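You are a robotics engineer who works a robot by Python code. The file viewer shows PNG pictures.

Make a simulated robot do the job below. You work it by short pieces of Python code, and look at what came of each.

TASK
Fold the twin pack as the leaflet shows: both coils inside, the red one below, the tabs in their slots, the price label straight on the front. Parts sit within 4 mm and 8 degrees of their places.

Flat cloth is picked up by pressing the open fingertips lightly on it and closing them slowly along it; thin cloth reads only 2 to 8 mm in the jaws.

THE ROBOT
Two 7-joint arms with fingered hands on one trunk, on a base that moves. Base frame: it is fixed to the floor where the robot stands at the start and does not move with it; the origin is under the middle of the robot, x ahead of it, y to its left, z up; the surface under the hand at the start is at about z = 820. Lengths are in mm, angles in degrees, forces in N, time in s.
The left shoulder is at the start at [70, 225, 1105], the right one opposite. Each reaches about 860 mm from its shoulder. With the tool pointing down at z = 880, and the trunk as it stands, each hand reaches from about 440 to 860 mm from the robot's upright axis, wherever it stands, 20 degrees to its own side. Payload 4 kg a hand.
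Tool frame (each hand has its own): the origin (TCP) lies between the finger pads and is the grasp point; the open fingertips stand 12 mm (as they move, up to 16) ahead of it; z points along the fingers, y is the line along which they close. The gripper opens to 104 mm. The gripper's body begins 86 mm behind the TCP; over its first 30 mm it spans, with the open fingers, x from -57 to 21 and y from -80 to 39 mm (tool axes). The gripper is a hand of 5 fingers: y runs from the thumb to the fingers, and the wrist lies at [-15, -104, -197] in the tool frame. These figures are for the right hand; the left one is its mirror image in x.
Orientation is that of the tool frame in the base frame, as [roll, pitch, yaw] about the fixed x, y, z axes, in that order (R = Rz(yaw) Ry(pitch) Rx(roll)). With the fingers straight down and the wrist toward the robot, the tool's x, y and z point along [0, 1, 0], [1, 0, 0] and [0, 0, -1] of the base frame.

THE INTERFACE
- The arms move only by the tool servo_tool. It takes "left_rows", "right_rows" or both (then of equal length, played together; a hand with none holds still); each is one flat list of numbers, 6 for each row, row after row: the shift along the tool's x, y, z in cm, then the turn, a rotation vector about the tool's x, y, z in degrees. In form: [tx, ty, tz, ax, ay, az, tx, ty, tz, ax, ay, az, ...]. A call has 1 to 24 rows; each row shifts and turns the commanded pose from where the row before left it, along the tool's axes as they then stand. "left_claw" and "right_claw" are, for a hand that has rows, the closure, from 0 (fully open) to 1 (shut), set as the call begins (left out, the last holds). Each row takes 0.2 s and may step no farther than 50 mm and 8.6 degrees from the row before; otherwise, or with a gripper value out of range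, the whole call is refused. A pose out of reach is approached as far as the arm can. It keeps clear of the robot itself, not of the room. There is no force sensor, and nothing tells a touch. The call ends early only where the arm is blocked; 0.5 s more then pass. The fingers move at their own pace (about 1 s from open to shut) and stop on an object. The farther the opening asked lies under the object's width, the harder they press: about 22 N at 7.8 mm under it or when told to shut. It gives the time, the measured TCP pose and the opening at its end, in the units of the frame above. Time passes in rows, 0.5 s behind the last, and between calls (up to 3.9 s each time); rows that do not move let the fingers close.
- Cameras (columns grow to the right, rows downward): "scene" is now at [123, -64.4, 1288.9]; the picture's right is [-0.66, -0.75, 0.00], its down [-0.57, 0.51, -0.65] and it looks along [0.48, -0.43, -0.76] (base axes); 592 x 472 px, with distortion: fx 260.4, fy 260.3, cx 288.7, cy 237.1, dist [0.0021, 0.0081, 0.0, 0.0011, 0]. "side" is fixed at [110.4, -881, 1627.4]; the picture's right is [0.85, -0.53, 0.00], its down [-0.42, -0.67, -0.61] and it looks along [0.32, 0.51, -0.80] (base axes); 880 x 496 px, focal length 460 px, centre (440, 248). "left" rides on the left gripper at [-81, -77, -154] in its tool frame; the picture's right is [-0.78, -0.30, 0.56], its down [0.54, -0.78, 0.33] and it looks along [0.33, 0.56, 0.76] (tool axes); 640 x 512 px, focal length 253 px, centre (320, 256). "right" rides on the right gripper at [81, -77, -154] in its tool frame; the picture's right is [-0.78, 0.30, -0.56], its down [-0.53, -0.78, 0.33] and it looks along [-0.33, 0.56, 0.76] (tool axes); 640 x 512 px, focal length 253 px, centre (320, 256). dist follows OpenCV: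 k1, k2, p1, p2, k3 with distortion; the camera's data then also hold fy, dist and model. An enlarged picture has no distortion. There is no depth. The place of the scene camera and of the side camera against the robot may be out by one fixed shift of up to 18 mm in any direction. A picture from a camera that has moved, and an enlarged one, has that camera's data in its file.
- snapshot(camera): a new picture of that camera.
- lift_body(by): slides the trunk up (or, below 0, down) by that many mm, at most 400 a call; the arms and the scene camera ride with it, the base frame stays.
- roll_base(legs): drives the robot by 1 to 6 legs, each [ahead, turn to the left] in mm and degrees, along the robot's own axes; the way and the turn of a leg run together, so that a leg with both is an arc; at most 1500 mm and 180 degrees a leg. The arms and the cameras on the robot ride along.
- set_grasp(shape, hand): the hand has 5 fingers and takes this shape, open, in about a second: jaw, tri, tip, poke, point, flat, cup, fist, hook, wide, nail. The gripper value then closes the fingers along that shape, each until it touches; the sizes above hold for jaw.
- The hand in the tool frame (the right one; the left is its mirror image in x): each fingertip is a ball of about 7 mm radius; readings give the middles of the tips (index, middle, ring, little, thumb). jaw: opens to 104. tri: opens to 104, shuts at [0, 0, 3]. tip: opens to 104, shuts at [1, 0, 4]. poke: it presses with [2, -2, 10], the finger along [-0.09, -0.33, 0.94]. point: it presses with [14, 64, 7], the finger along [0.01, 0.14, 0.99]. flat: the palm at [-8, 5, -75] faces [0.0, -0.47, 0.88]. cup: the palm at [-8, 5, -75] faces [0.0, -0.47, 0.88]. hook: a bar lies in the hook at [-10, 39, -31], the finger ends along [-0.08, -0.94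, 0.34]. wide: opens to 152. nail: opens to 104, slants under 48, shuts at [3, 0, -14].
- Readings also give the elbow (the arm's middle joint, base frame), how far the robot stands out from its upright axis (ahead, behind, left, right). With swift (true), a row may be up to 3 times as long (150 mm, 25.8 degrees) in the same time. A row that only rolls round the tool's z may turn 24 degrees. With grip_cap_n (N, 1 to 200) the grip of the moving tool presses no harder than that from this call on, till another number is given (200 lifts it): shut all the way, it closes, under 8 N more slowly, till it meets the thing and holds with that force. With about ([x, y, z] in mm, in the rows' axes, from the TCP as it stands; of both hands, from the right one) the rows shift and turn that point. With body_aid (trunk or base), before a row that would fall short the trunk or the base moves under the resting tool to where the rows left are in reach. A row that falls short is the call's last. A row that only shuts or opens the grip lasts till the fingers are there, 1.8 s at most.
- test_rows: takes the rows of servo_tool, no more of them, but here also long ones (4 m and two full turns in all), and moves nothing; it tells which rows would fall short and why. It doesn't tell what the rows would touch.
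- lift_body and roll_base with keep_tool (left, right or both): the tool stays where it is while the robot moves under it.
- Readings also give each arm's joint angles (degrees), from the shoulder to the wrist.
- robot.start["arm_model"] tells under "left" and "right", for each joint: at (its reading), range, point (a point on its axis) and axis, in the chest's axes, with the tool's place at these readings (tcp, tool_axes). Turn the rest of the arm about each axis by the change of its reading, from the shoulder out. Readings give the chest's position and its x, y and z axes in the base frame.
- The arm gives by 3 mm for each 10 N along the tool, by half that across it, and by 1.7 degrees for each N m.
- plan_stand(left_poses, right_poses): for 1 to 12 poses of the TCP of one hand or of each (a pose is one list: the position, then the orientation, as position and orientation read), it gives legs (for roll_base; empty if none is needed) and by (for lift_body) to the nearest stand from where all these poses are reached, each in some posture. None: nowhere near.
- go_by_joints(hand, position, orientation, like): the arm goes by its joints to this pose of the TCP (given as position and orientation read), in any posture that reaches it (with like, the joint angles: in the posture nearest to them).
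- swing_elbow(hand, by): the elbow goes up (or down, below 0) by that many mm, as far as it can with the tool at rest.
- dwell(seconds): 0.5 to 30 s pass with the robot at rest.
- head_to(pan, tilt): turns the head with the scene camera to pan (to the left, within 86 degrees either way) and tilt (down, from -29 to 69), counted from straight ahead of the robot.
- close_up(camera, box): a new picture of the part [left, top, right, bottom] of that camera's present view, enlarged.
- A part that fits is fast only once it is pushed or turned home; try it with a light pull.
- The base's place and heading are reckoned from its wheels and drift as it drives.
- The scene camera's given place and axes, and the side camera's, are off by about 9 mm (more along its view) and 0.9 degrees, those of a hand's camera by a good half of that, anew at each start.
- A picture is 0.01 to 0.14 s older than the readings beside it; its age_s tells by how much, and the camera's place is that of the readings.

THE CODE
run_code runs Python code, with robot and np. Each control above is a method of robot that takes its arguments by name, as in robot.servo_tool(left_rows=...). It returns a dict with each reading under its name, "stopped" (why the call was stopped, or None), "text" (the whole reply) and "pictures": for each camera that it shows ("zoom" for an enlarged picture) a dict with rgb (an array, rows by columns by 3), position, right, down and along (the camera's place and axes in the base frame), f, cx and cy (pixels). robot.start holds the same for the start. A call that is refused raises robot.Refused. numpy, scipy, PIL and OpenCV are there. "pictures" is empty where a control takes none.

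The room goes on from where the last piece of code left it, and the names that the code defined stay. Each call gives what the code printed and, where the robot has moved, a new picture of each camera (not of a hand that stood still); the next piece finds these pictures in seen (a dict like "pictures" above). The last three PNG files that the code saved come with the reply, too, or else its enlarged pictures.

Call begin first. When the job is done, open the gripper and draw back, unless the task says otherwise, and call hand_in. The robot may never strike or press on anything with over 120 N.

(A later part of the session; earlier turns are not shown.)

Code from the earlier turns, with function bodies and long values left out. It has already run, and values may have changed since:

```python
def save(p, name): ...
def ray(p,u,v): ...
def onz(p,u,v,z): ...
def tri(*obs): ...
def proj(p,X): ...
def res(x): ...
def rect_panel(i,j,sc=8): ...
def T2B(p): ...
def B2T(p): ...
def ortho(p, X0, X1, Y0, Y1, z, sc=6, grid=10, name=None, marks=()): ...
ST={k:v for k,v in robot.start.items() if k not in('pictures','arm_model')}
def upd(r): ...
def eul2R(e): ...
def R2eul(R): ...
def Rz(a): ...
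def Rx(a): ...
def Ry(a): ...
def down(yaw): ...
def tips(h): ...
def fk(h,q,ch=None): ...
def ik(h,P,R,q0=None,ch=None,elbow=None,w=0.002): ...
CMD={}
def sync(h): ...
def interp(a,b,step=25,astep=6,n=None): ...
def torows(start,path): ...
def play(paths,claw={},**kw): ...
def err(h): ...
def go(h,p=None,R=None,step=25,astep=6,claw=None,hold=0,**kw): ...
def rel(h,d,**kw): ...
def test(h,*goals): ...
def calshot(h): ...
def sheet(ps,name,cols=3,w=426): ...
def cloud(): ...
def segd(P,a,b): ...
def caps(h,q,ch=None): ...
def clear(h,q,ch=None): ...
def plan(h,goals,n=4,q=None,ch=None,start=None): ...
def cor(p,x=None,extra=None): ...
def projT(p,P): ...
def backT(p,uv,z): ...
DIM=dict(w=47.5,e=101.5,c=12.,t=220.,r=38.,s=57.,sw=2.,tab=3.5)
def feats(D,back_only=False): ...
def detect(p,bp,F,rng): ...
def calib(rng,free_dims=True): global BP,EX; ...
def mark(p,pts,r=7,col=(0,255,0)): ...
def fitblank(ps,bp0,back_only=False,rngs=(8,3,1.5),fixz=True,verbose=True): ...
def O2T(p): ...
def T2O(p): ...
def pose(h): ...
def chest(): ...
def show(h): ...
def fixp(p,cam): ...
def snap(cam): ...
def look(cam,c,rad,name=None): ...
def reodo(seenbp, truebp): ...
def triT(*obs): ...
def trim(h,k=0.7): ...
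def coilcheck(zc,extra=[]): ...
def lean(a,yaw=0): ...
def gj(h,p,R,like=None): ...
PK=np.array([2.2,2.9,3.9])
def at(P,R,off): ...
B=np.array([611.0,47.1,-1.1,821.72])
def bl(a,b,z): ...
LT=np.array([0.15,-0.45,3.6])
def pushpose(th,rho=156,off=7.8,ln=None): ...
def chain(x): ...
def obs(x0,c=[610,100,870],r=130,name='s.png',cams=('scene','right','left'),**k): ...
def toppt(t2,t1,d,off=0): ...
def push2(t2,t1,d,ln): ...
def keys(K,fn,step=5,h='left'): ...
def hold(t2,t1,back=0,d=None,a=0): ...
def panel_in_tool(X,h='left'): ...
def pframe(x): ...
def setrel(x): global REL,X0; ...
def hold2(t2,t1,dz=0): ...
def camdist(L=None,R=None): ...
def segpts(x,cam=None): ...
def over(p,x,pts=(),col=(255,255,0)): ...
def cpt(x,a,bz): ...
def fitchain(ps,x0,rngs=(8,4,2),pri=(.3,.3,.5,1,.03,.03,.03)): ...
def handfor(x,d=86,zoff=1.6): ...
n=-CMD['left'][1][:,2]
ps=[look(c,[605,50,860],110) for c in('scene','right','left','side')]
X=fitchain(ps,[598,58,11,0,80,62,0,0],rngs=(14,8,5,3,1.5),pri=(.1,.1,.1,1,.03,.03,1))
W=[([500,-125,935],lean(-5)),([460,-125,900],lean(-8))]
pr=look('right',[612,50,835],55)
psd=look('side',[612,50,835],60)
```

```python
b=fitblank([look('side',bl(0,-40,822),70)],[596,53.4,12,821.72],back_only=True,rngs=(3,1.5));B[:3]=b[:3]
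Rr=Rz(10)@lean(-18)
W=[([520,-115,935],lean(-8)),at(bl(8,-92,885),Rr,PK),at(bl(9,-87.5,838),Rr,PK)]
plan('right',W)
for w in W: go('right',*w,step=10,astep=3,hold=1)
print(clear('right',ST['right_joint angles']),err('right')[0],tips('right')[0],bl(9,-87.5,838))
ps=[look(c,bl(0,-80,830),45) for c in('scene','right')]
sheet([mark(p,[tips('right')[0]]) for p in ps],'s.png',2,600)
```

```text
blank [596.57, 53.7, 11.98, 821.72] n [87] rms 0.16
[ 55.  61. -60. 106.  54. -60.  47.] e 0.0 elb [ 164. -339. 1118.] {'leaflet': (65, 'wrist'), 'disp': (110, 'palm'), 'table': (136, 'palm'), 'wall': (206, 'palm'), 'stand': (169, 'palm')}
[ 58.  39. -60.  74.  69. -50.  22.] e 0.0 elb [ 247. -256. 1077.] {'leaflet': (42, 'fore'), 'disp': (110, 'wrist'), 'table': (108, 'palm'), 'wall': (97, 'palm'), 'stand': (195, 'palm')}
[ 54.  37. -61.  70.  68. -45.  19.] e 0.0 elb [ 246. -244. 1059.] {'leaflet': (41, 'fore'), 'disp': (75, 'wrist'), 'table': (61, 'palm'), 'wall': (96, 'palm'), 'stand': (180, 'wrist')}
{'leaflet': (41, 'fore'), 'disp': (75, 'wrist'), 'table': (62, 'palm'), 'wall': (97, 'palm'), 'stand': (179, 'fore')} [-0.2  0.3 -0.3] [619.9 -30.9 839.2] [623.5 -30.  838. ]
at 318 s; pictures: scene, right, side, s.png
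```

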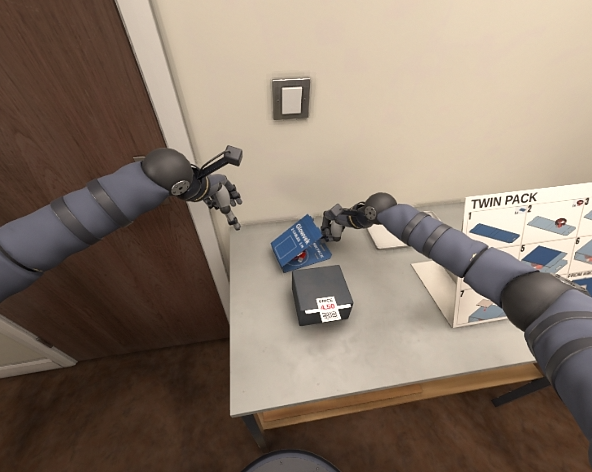

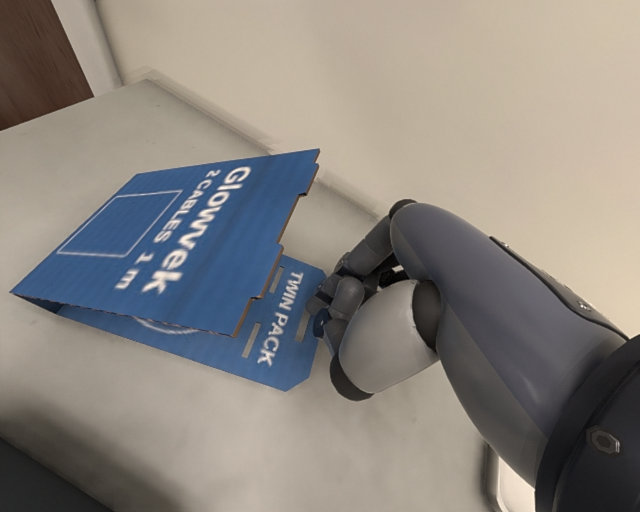

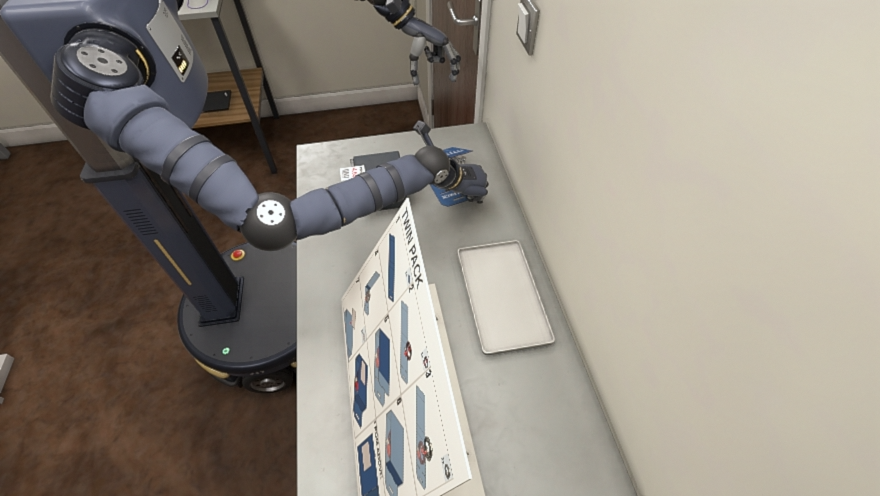

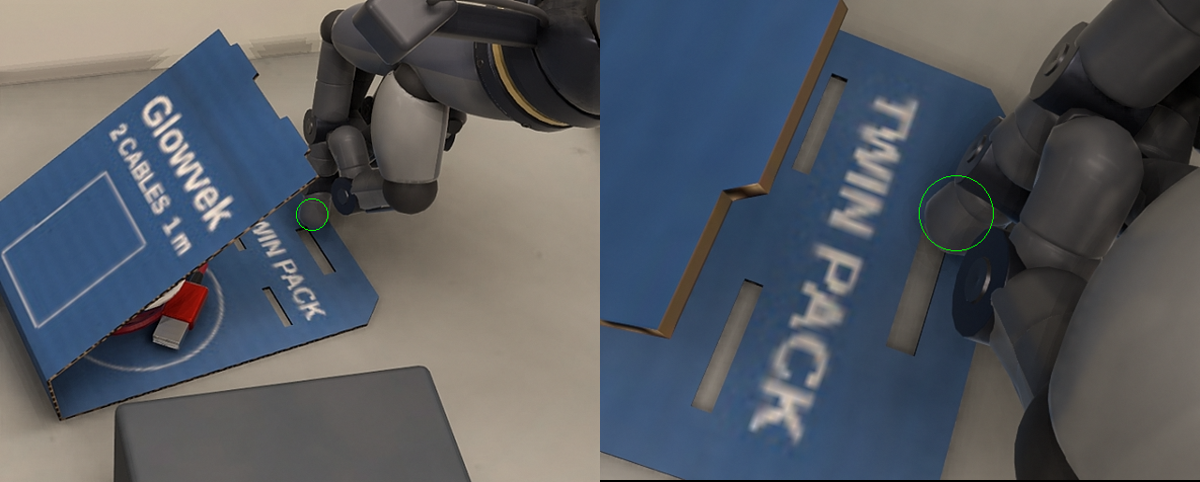

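```python
show('left'); show('right')
print(B, X)
```

```text
left p [ 599.1  199.9 1000. ] y [1.0, 0.003, -0.002] z [-0.001, -0.347, -0.938] w 72.6 elb [ 316.1  531.9 1132.7] q [ 73.3  29.9 -71.5  91.4  51.3 -66.2  69.1]
right p [621.1 -33.4 840.7] y [0.985, 0.173, 0.002] z [-0.052, 0.305, -0.951] w 0.0 elb [ 247.1 -246.4 1059.6] q [ 54.5  36.9 -61.4  70.3  67.8 -45.2  19.6]
[596.6  53.7  12.  821.7] [596.   53.4  12.   -0.   79.6  66.4  -0.4   0.1]
at 318 s; pictures: none, as the robot has not moved
```

```python
ps=[snap(c) for c in ('scene','side','right','left')]
sheet(ps,'s.png',2,800)
ps2=[look(c,[600,40,840],130) for c in ('scene','side','right','left')]
sheet(ps2,'s2.png',2,800)
print(DIM,PK,LT)
```

```text
{'w': np.float64(46.971436657763654), 'e': np.float64(101.59082624614831), 'c': np.float64(12.010935782534668), 't': np.float64(218.66552139941942), 'r': np.float64(37.32515868211903), 's': np.float64(56.94914741766351), 'sw': np.float64(1.8465039187991286), 'tab': np.float64(3.088041045151814)} [2.2 2.9 3.9] [ 0.1 -0.5  3.6]
at 318 s; pictures: s.png, s2.png
```

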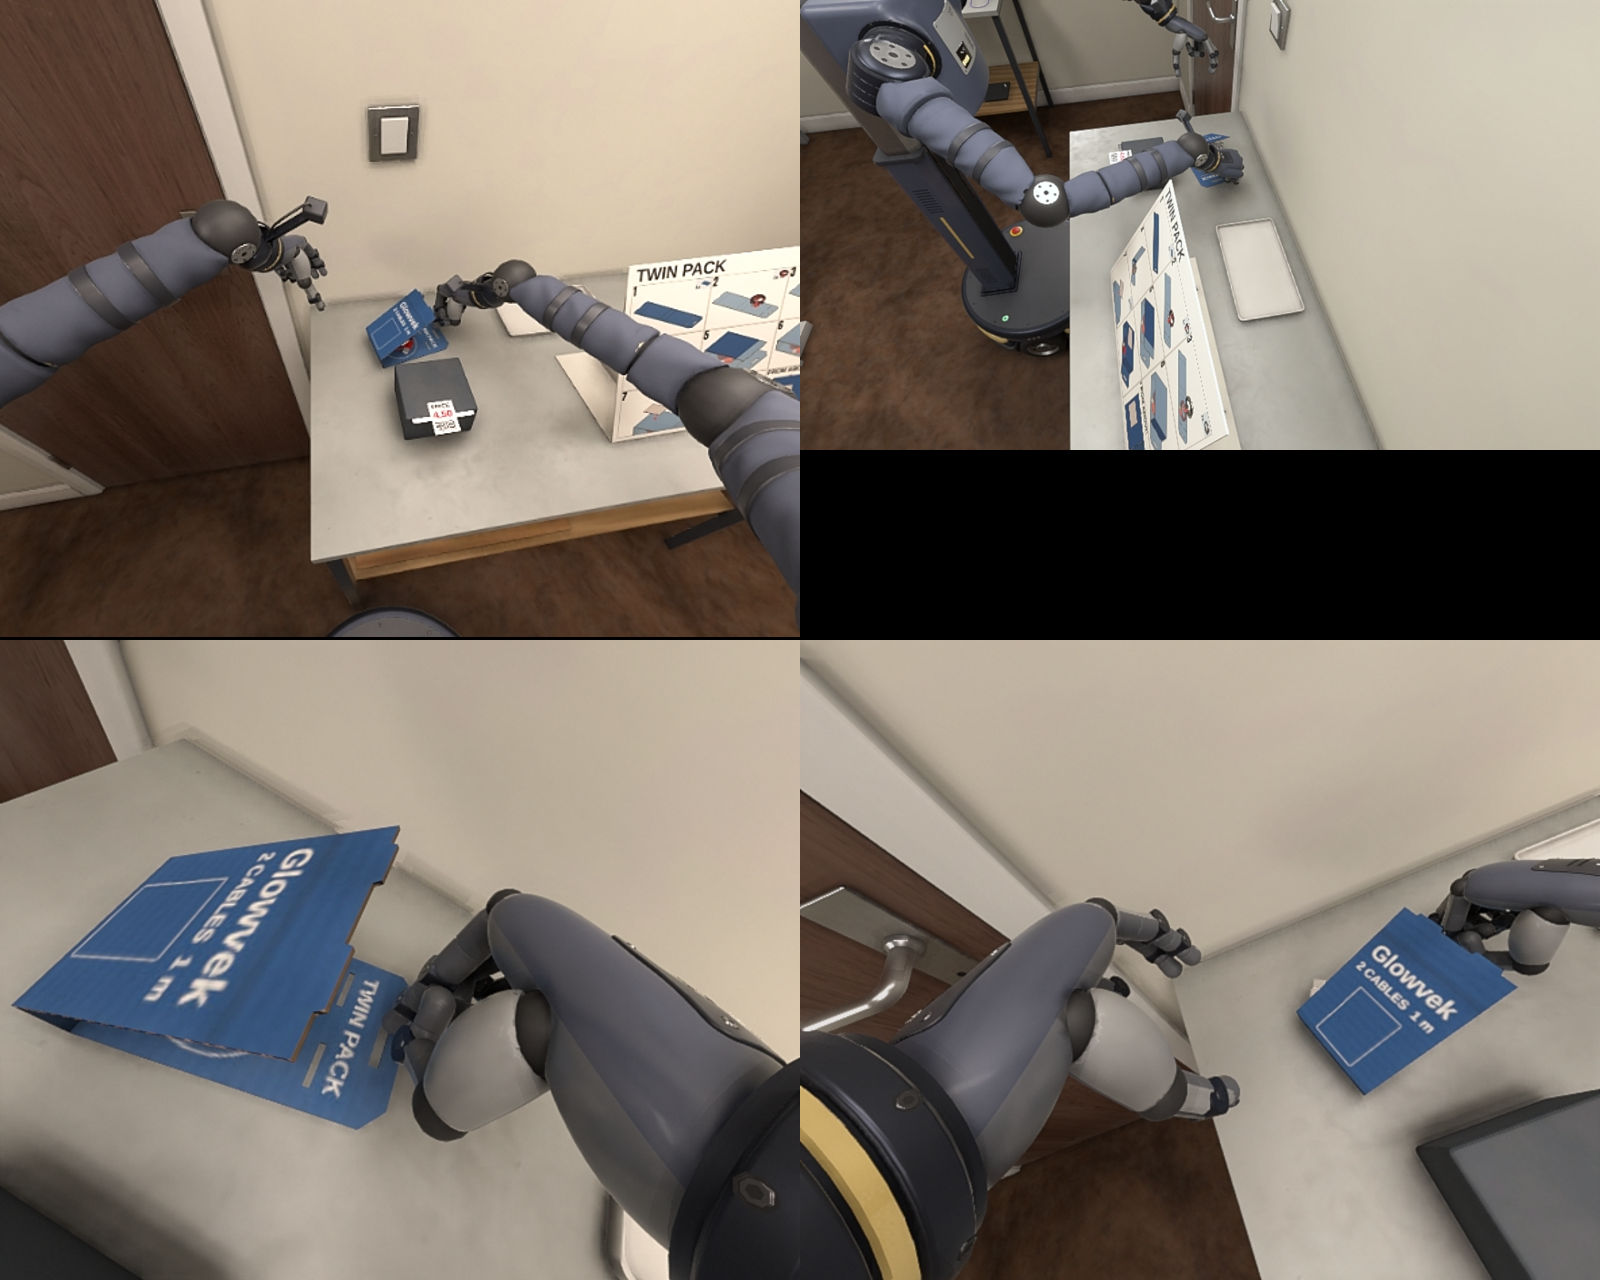

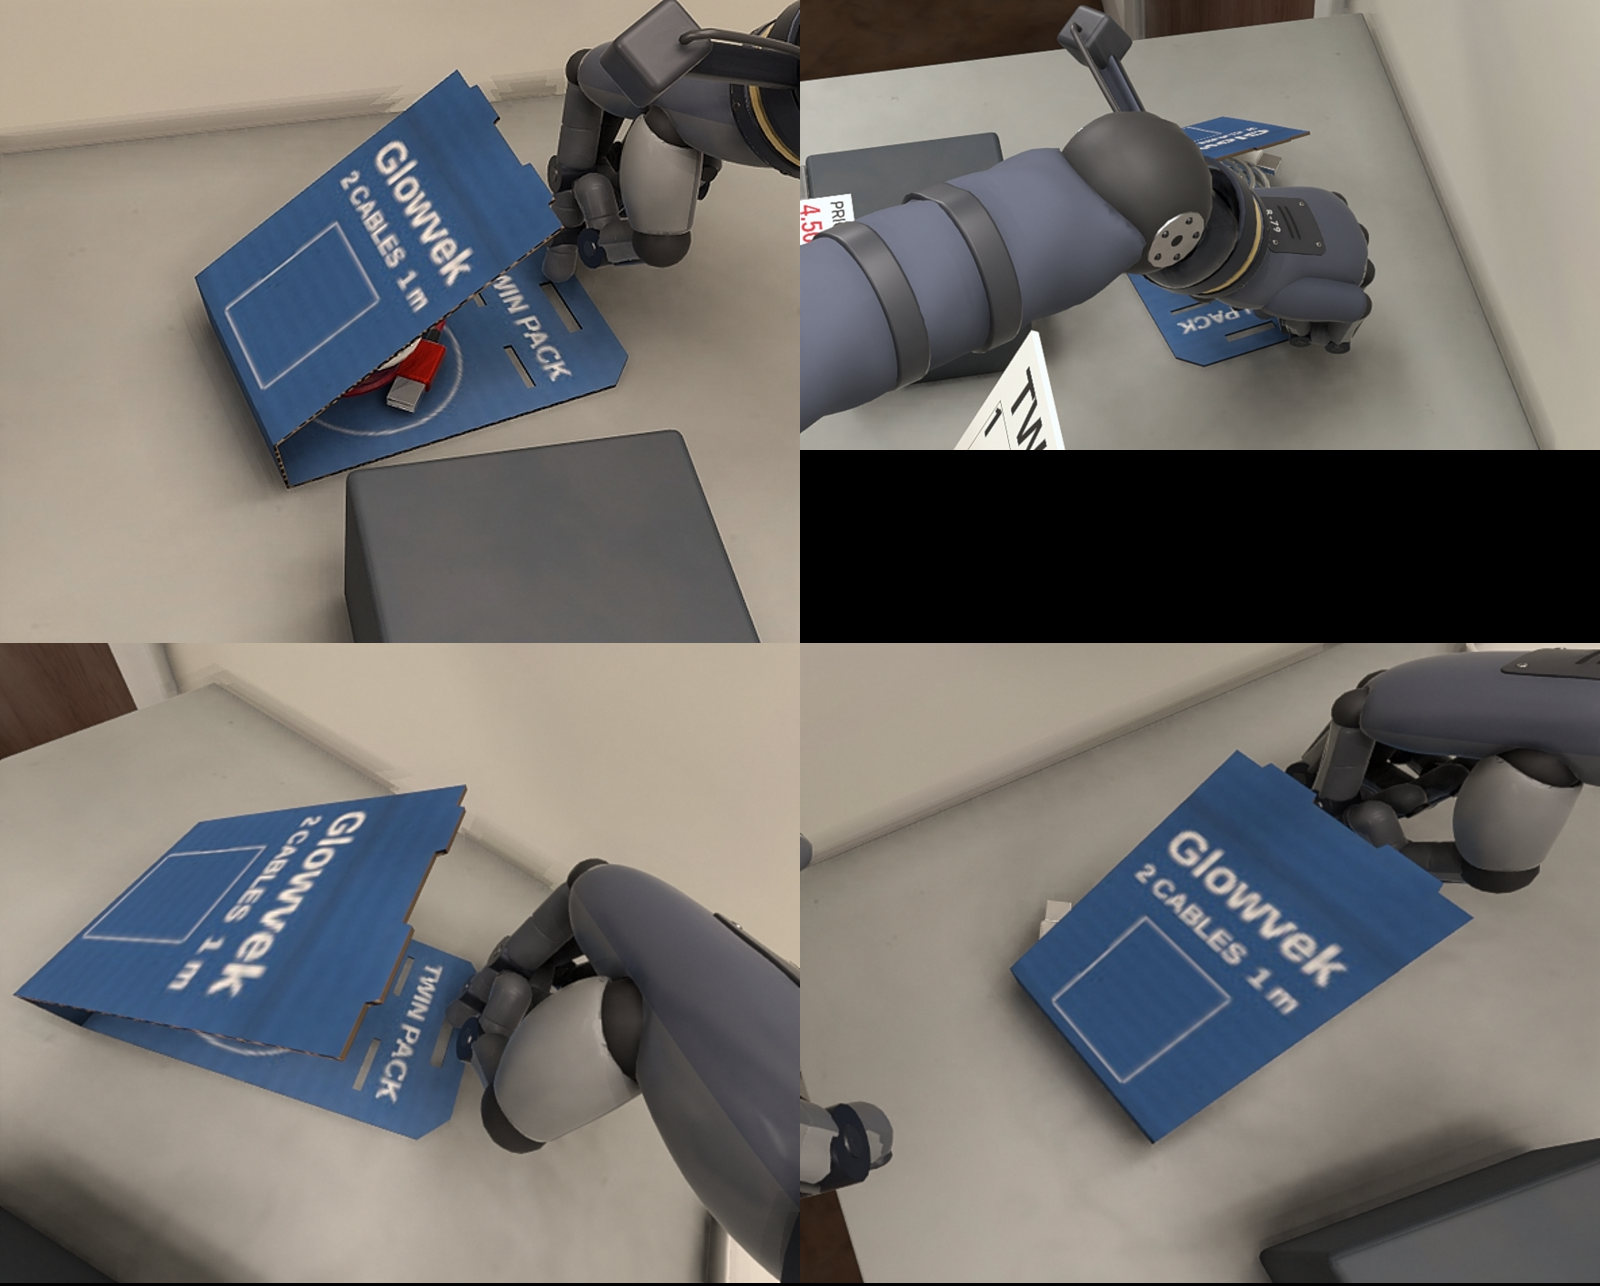

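```python
def tob(P,b=None):
    b=B if b is None else b
    P=np.asarray(P,float);return np.r_[Rz(b[2])[:2,:2].T@(P[:2]-b[:2]),P[2:]]
print(tips('right').round(1), err('right'))
for z in (833,830.5,829,828):
    go('right',*at(bl(9,-87.5,z),Rr,PK),step=3,hold=1)
    print(z,tob(tips('right')[0]).round(1),err('right')[0].round(1))
ps2=[look(c,[615,-20,830],70) for c in ('scene','side','right','left')]
sheet(ps2,'s2.png',2,700)
```

```text
[[619.9 -30.9 839.2]
 [621.1 -57.1 882.9]
 [621.7 -74.8 885. ]
 [622.9 -88.  887.3]
 [619.6 -40.5 881. ]] (array([-0.2,  0.3, -0.3]), array([ 0. , -0.1, -0. ]))
833 [  3.8 -86.8 835.2] [-1.8  0.8  0.7]
830.5 [  5.2 -87.4 831.8] [-0.3  0.5 -0.2]
829 [  5.8 -89.2 831.3] [ 0.7 -1.1  0.8]
828 [  5.9 -86.6 830.1] [ 0.6 -0.2 -0.1]
at 320 s; pictures: scene, right, side, s2.png
```

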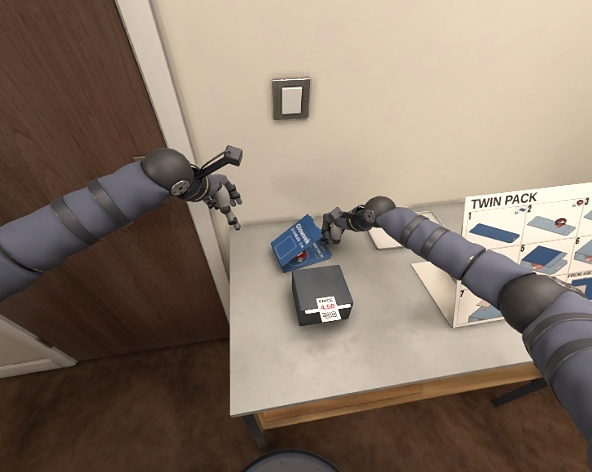

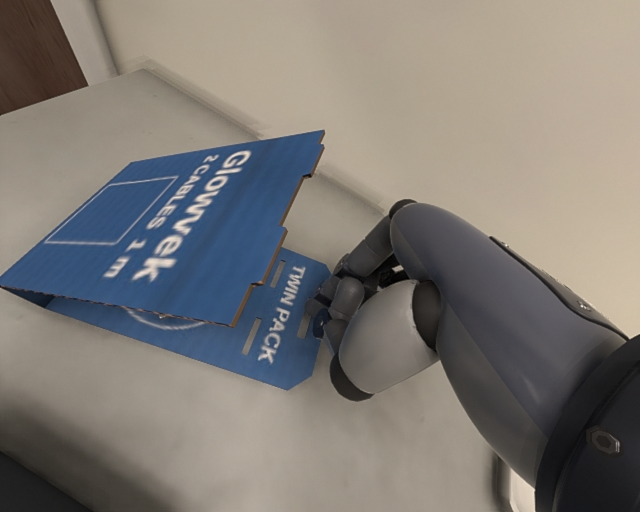

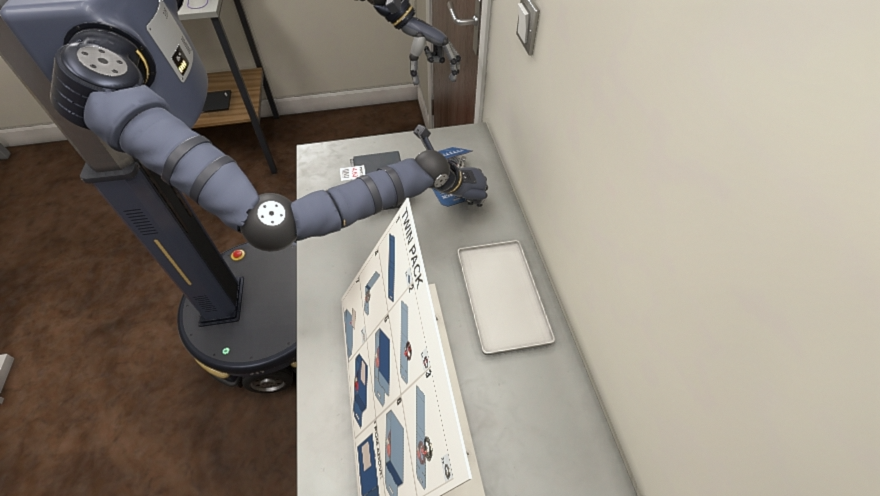

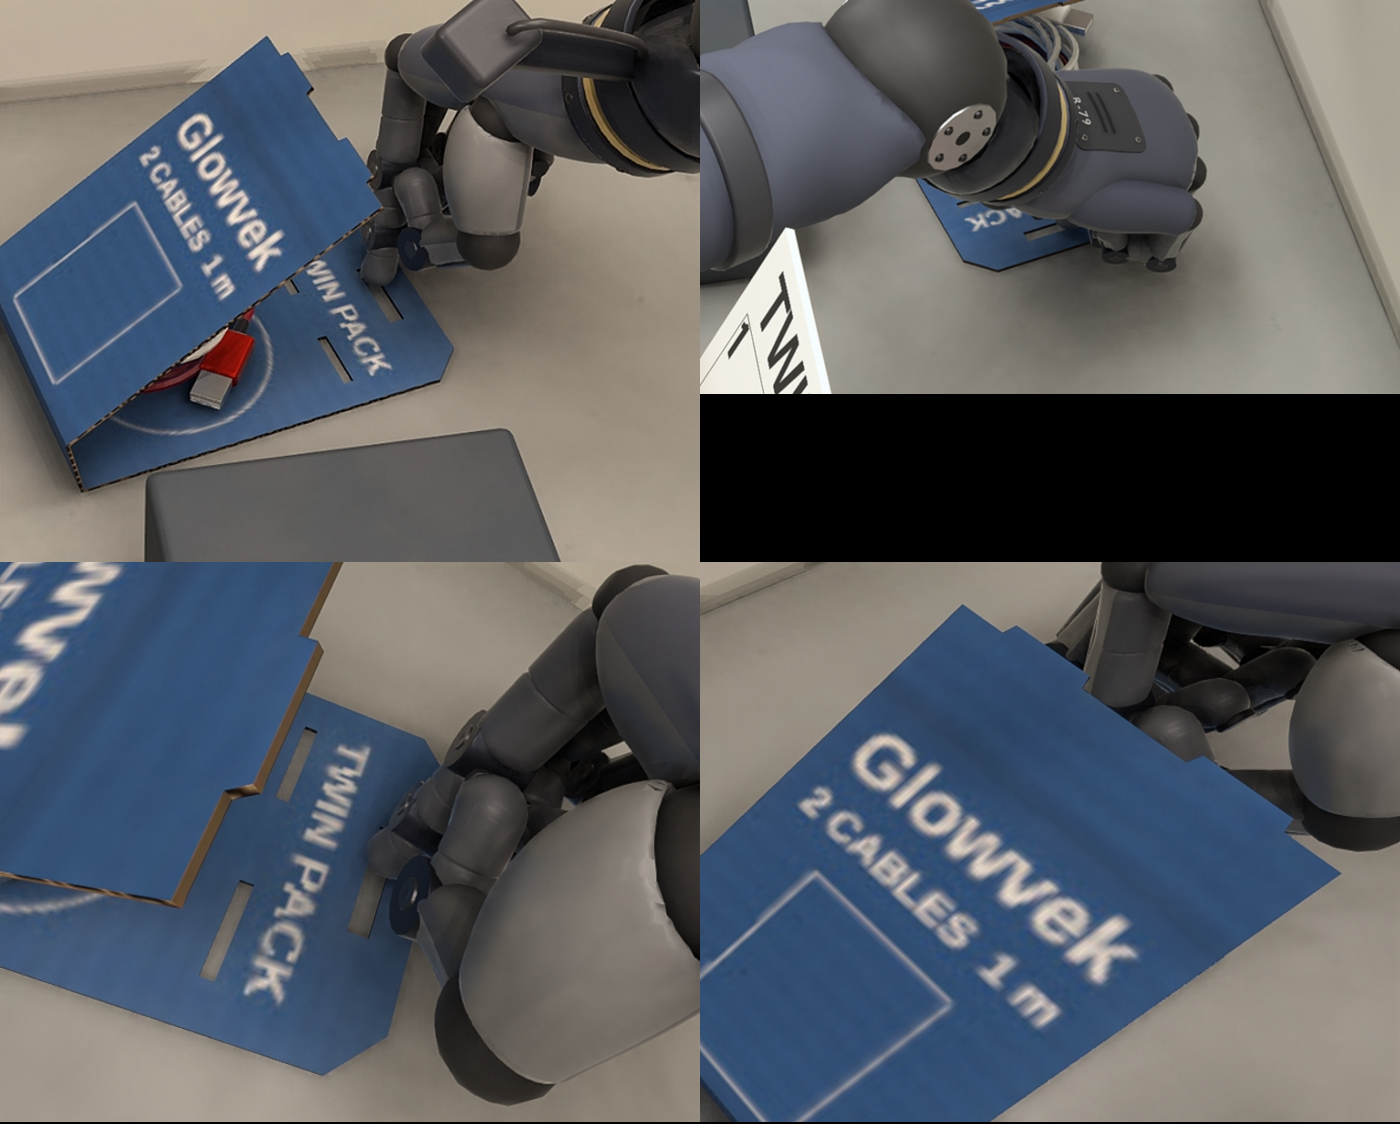

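```python
def orbit(P,c,ang,d=(0,0,0)):
    c=np.array([c[0],c[1],0.]);return c+Rz(ang)@(P[0]-c)+np.array(d,float),Rz(ang)@P[1]
go('right',*at(bl(9,-87.5,826.6),Rr,PK),step=3,hold=1)
print(tob(tips('right')[0]).round(1),err('right')[0].round(1))
P0=CMD['right']
print(test('right',orbit(P0,(600,55),14)))
plan('right',[orbit(P0,(600,55),14)])
play({'right':[orbit(P0,(600,55),a) for a in np.arange(1,7.1,1)]})
print(tips('right')[0].round(1),err('right')[0].round(1))
x0=X.copy();x0[2]+=6
X=obs(x0,c=[605,30,850],r=120,cams=('scene','right','left'),rngs=(10,5,2),pri=(.2,.2,.2,1,.1,.1,.1))
```

```text
[  5.6 -88.9 830.4] [ 0.7 -0.   1.3]
every row is in reach
right fingertips at the last pose, as now bent (base frame): [[588.0, -255.0, 829.0], [586.0, -282.0, 872.0], [584.0, -300.0, 875.0], [583.0, -313.0, 877.0], [586.0, -266.0, 871.0]]
[ 58.  28. -57.  51.  84. -50. -14.] e 0.0 elb [ 277. -201. 1058.] {'leaflet': (40, 'fore'), 'disp': (76, 'wrist'), 'table': (50, 'palm'), 'wall': (66, 'palm'), 'stand': (175, 'fore')}
[633.1 -28.5 827.8] [-0.4 -1.6  1.4]
chain [598.2, 53.5, 18.6, 0.1, 78.9, 66.4, -0.8, 0.0] n [111, 109, 95] rms 0.51 cam [0.3, -0.9, -0.1, -0.6, 1.5, -0.7, 0.4, -0.6, 0.6]
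at 323 s; pictures: scene, right, side, s.png
```

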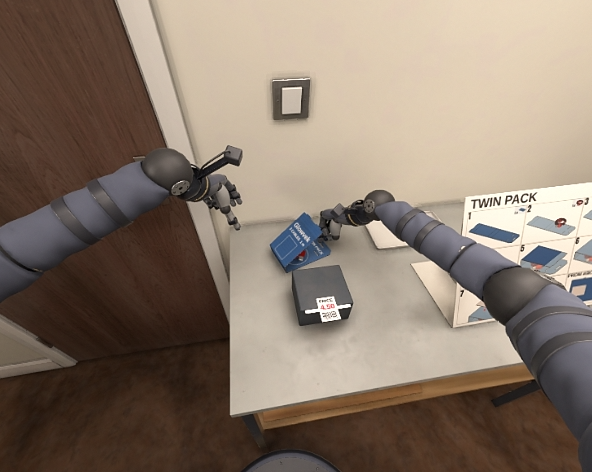

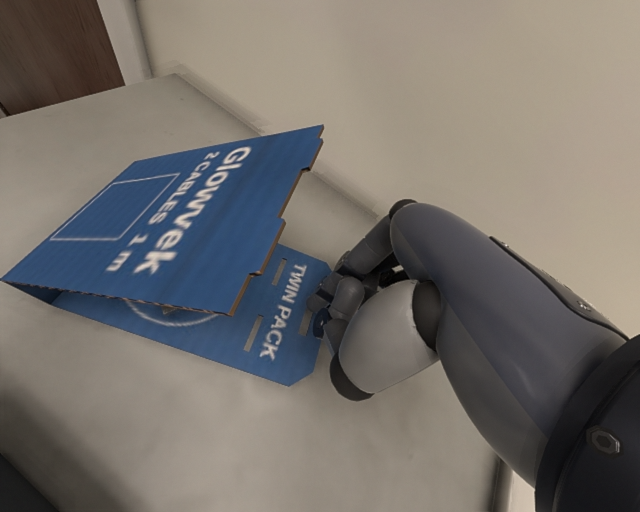

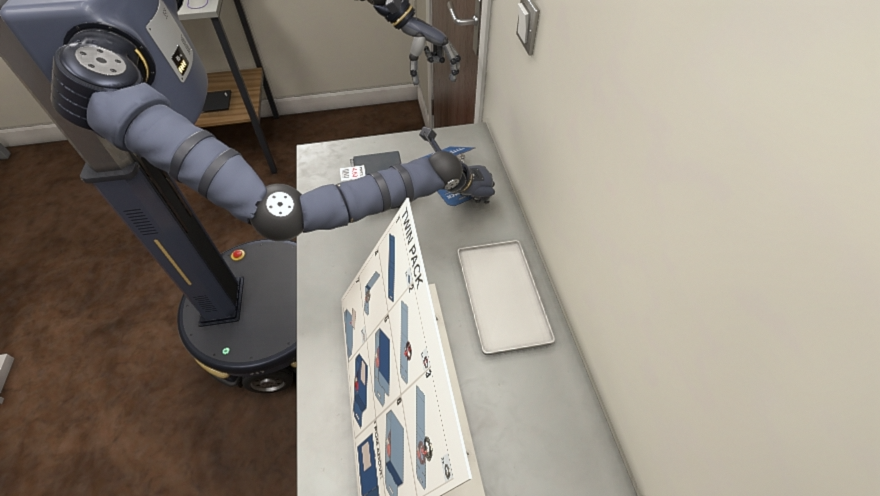

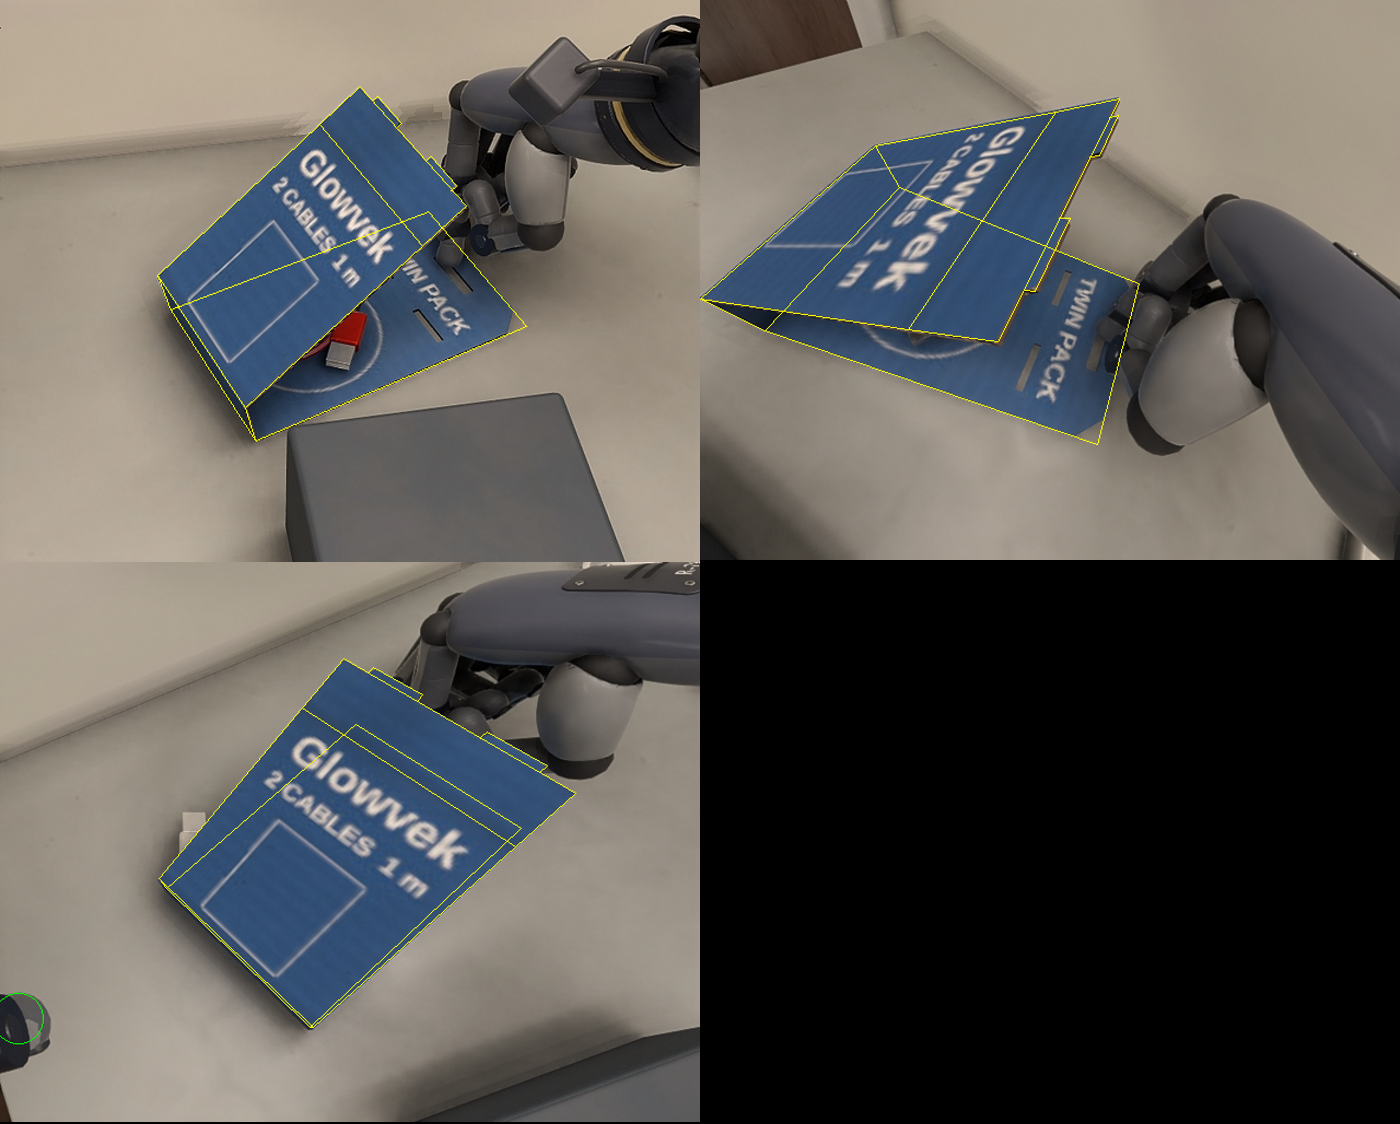

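```python
play({'right':[orbit(P0,(600,55),a) for a in np.arange(8,14.6,0.8)]+[orbit(P0,(600,55),14.5)]*2})
print(tips('right')[0].round(1),err('right')[0].round(1))
rel('right',[0,0,10],step=4)
p,R=CMD['right']
go('right',p+Rz(26)@[0,-35,15],R,step=12)
x0=X.copy();x0[2]=26;x0[0]+=1
X=obs(x0,c=[605,30,850],r=120,cams=('scene','right','left'),rngs=(10,5,2),pri=(.2,.2,.2,1,.1,.1,.1))
B=np.array([*X[:3],821.7])
plan('right',[((560,-115,935),lean(-8)),((480,-122,930),lean(-5))])
```

```text
[642.4 -24.3 827.6] [ 1.5 -1.2  0.3]
chain [598.8, 54.1, 24.1, -0.1, 79.1, 66.0, -0.4, 0.1] n [111, 102, 88] rms 0.41 cam [0.2, -0.7, -0.3, -0.5, 1.1, -1.0, 0.2, -0.4, 0.5]
[ 55.  54. -56.  97.  54. -62.  41.] e 0.0 elb [ 191. -318. 1099.] {'leaflet': (18, 'fore'), 'disp': (131, 'wrist'), 'table': (97, 'palm'), 'wall': (78, 'palm'), 'stand': (187, 'wrist')}
[ 48.  65. -56. 115.  50. -63.  50.] e 0.0 elb [ 136. -352. 1116.] {'leaflet': (64, 'fore'), 'disp': (123, 'palm'), 'table': (159, 'palm'), 'wall': (186, 'palm'), 'stand': (190, 'palm')}
at 327 s; pictures: scene, right, side, s.png
```

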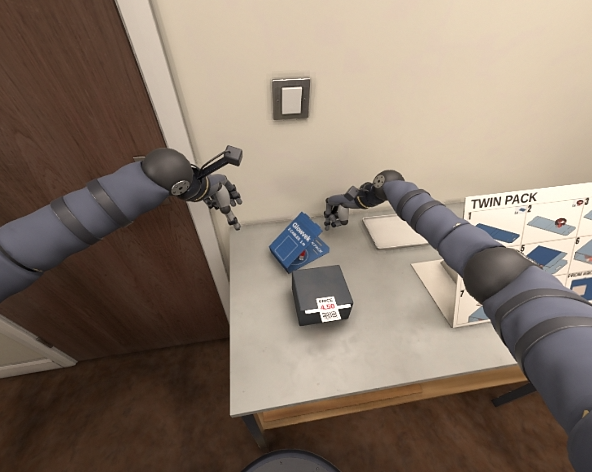

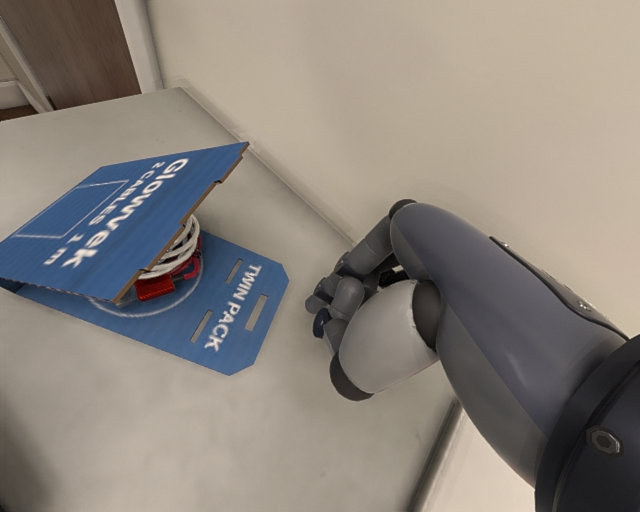

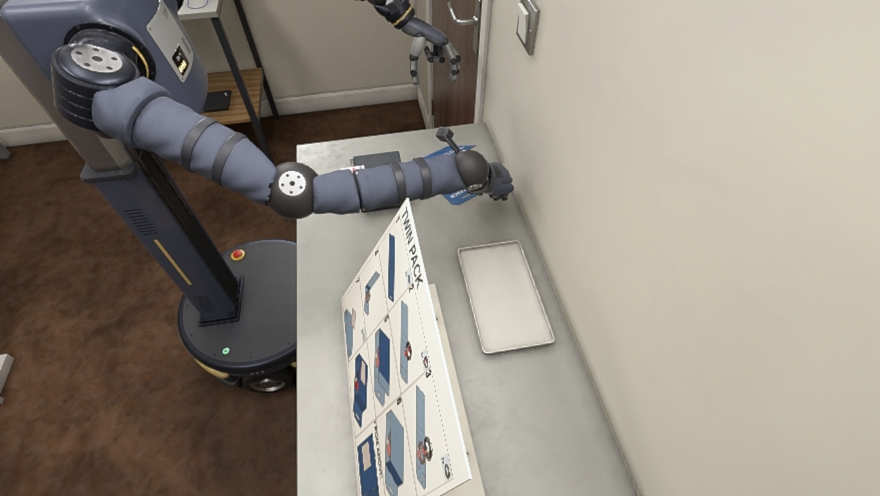

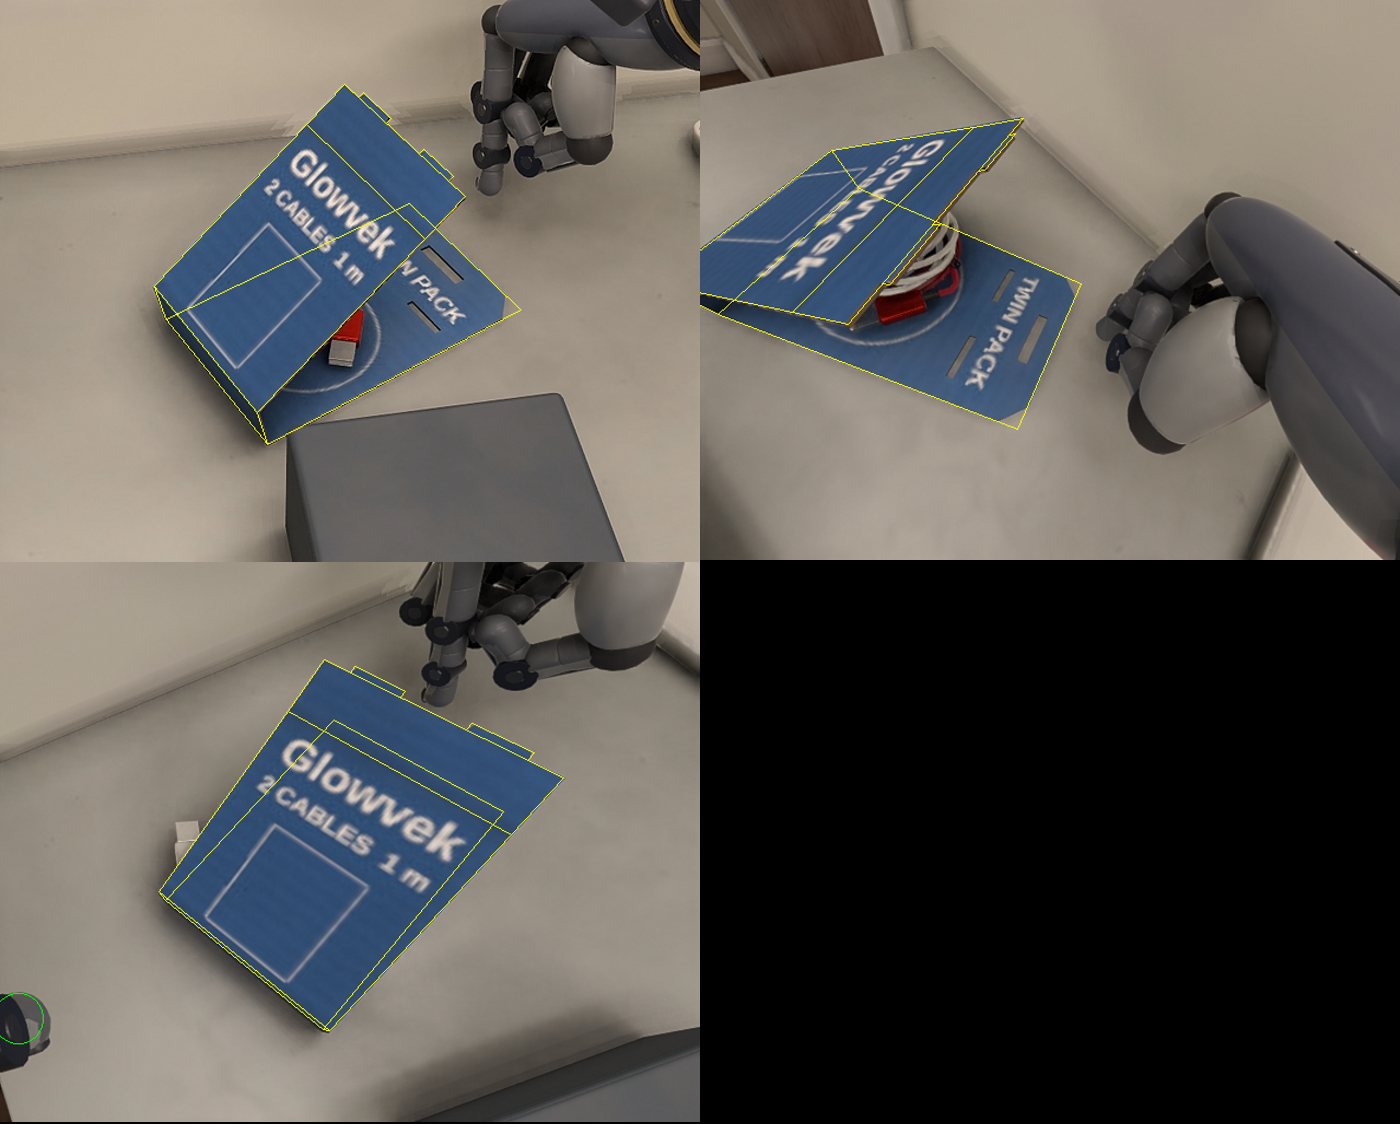

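```python
G=[((610,-85,900),Rz(10)@lean(-10)),((530,-105,935),lean(-4)),((480,-122,925),lean(-5))]
plan('right',G)
for g in G: go('right',*g,step=20,astep=4)
show('right')
ps=[look(c,[608,55,830],70) for c in ('side','right','scene','left')]
for p in ps[:2]:
    fitblank([p],B,back_only=True,rngs=(4,2,1.5))
sheet(ps,'s.png',2,800)
```

```text
[ 58.  44. -59.  80.  63. -55.  22.] e 0.0 elb [ 232. -278. 1085.] {'leaflet': (22, 'fore'), 'disp': (128, 'cam'), 'table': (88, 'palm'), 'wall': (65, 'palm'), 'stand': (188, 'wrist')}
[ 55.  56. -58. 106.  49. -67.  47.] e 0.0 elb [ 182. -325. 1103.] {'leaflet': (42, 'fore'), 'disp': (120, 'palm'), 'table': (135, 'palm'), 'wall': (132, 'palm'), 'stand': (200, 'palm')}
[ 49.  65. -58. 115.  49. -62.  51.] e 0.0 elb [ 137. -353. 1118.] {'leaflet': (73, 'wrist'), 'disp': (118, 'palm'), 'table': (154, 'palm'), 'wall': (208, 'palm'), 'stand': (186, 'palm')}
right p [ 479.3 -122.5  926.2] y [1.0, -0.001, -0.003] z [-0.003, 0.08, -0.997] w 0.0 elb [ 137.9 -352.4 1128.9] q [ 52.2  66.1 -61.3 115.2  49.2 -61.8  52. ]
blank [599.7, 53.86, 24.2, 821.7] n [81] rms 0.27
blank [599.35, 54.08, 24.37, 821.7] n [85] rms 0.42
at 331 s; pictures: scene, right, side, s.png
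```

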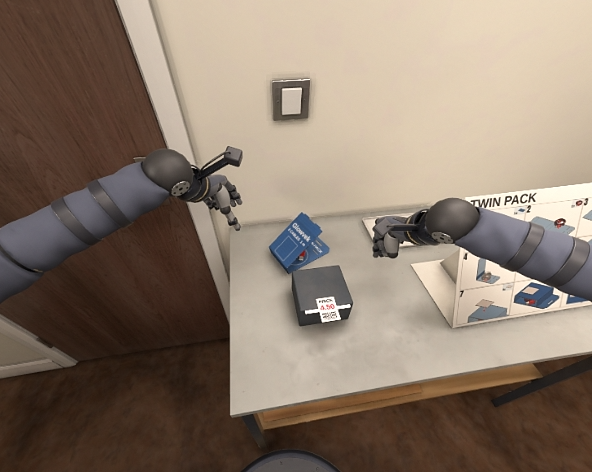

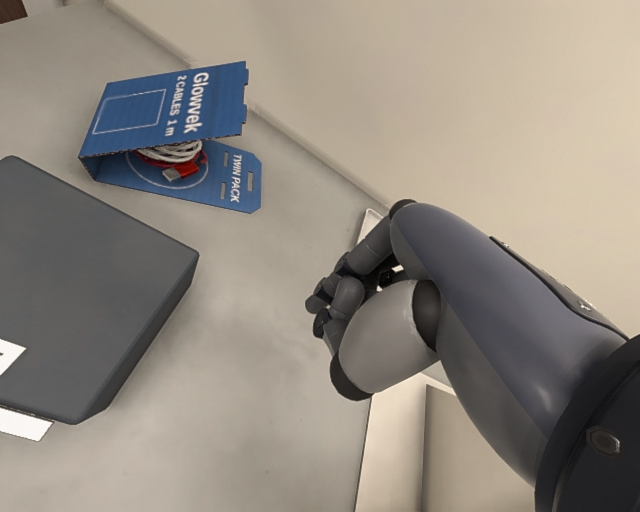

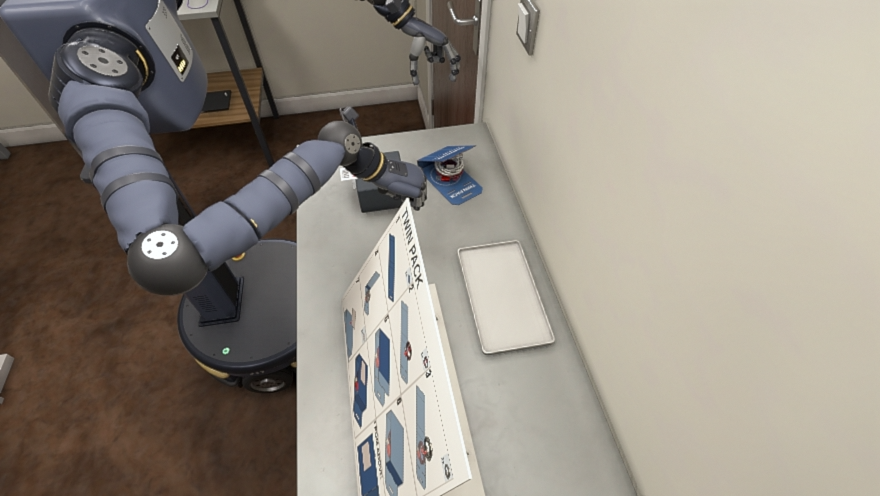

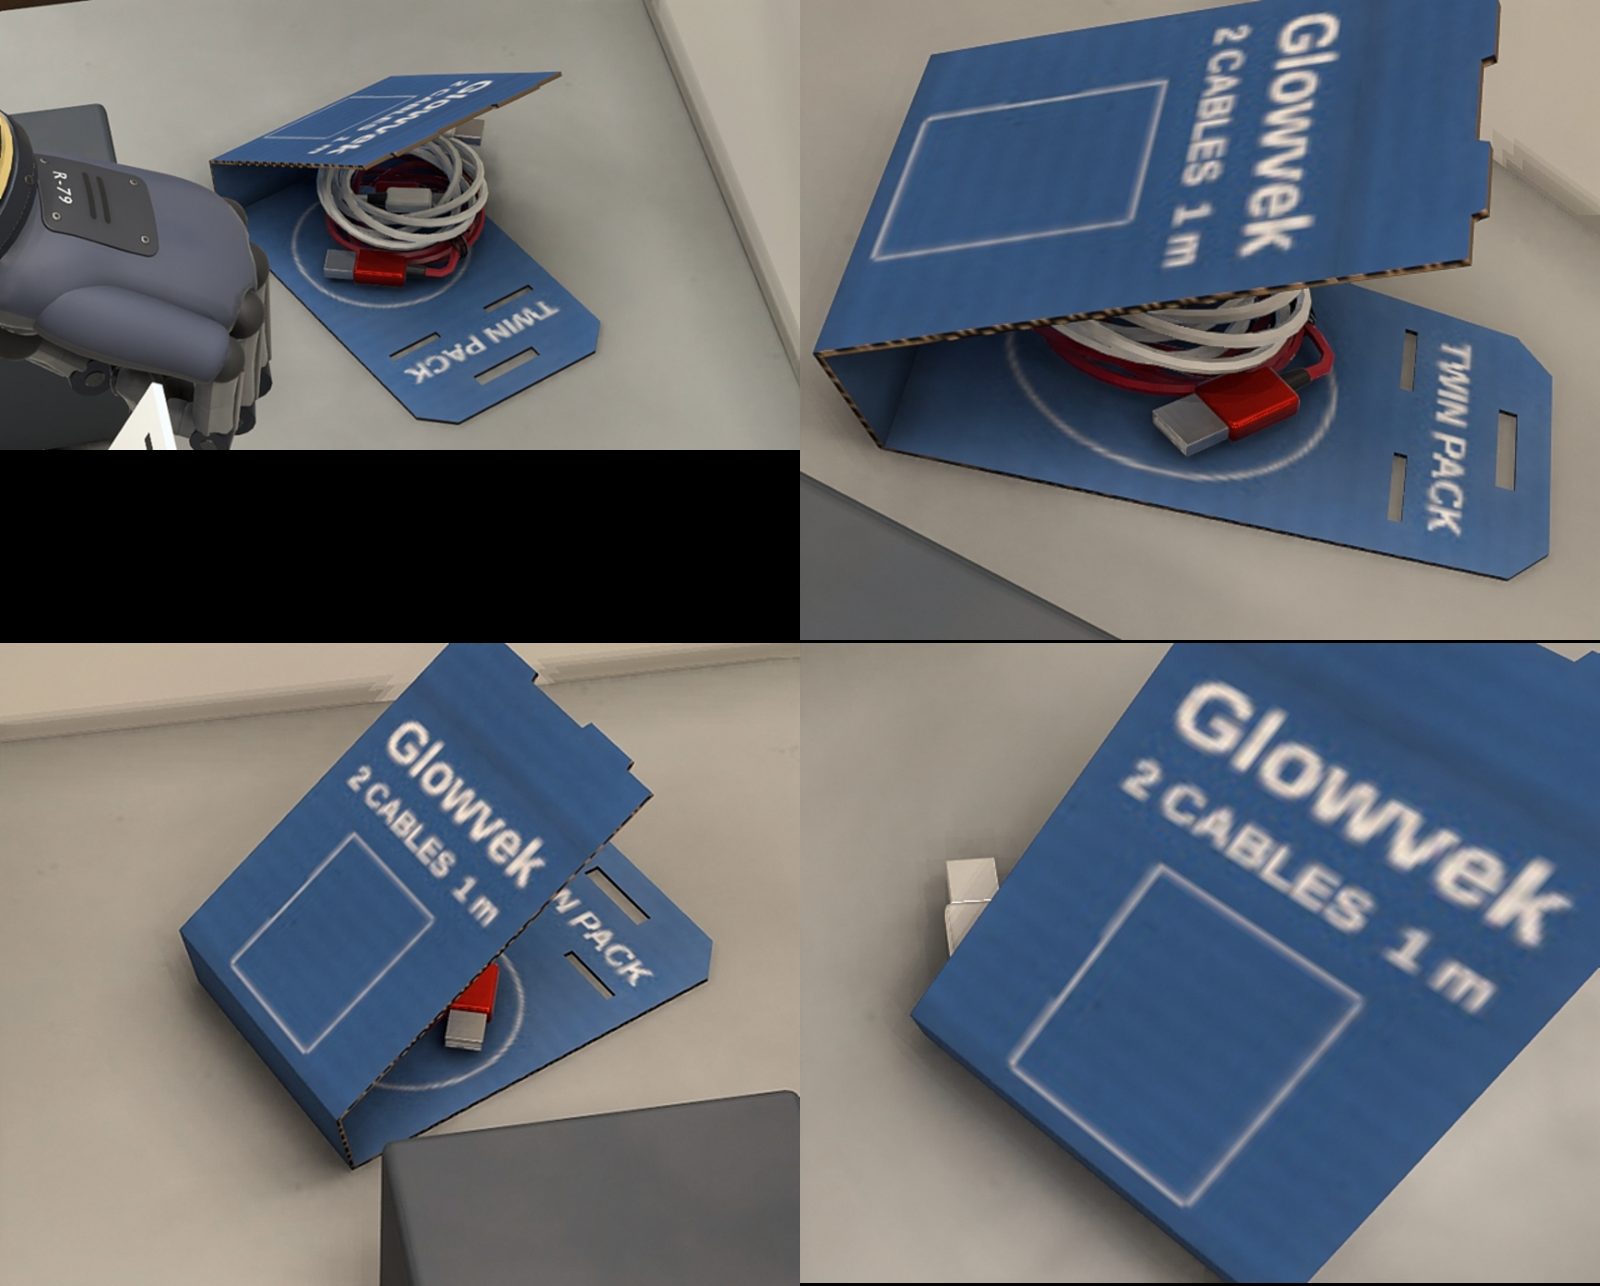

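```python
B=np.array([599.4,54.0,24.25,821.7])
def cviews(ps,zs=(831.7,843.5),name='s.png',b=None):
    b=B if b is None else b
    R2=Rz(b[2])[:2,:2];mk=[(*(b[:2]+R2@[0,-.8]),35),tuple(b[:2]+R2@[-52,-8.2]),tuple(b[:2]+R2@[52,6.1])]
    ims=[ortho(cor(p),540,680,-10,120,z,sc=5.5,marks=mk) for z in zs for p in ps]
    sheet(ims,name,len(ps),int(min(715,1600/len(ps))))
cviews(ps[:2])
pa=look('right',[608,55,830],60);sa=look('side',[608,55,830],60)
upd(robot.dwell(seconds=8))
pb=look('right',[608,55,830],60);sb=look('side',[608,55,830],60)
sheet([pa,pb,sa,sb],'s2.png',2,750)
```

```text
at 339 s; pictures: scene, side, s.png, s2.png
```

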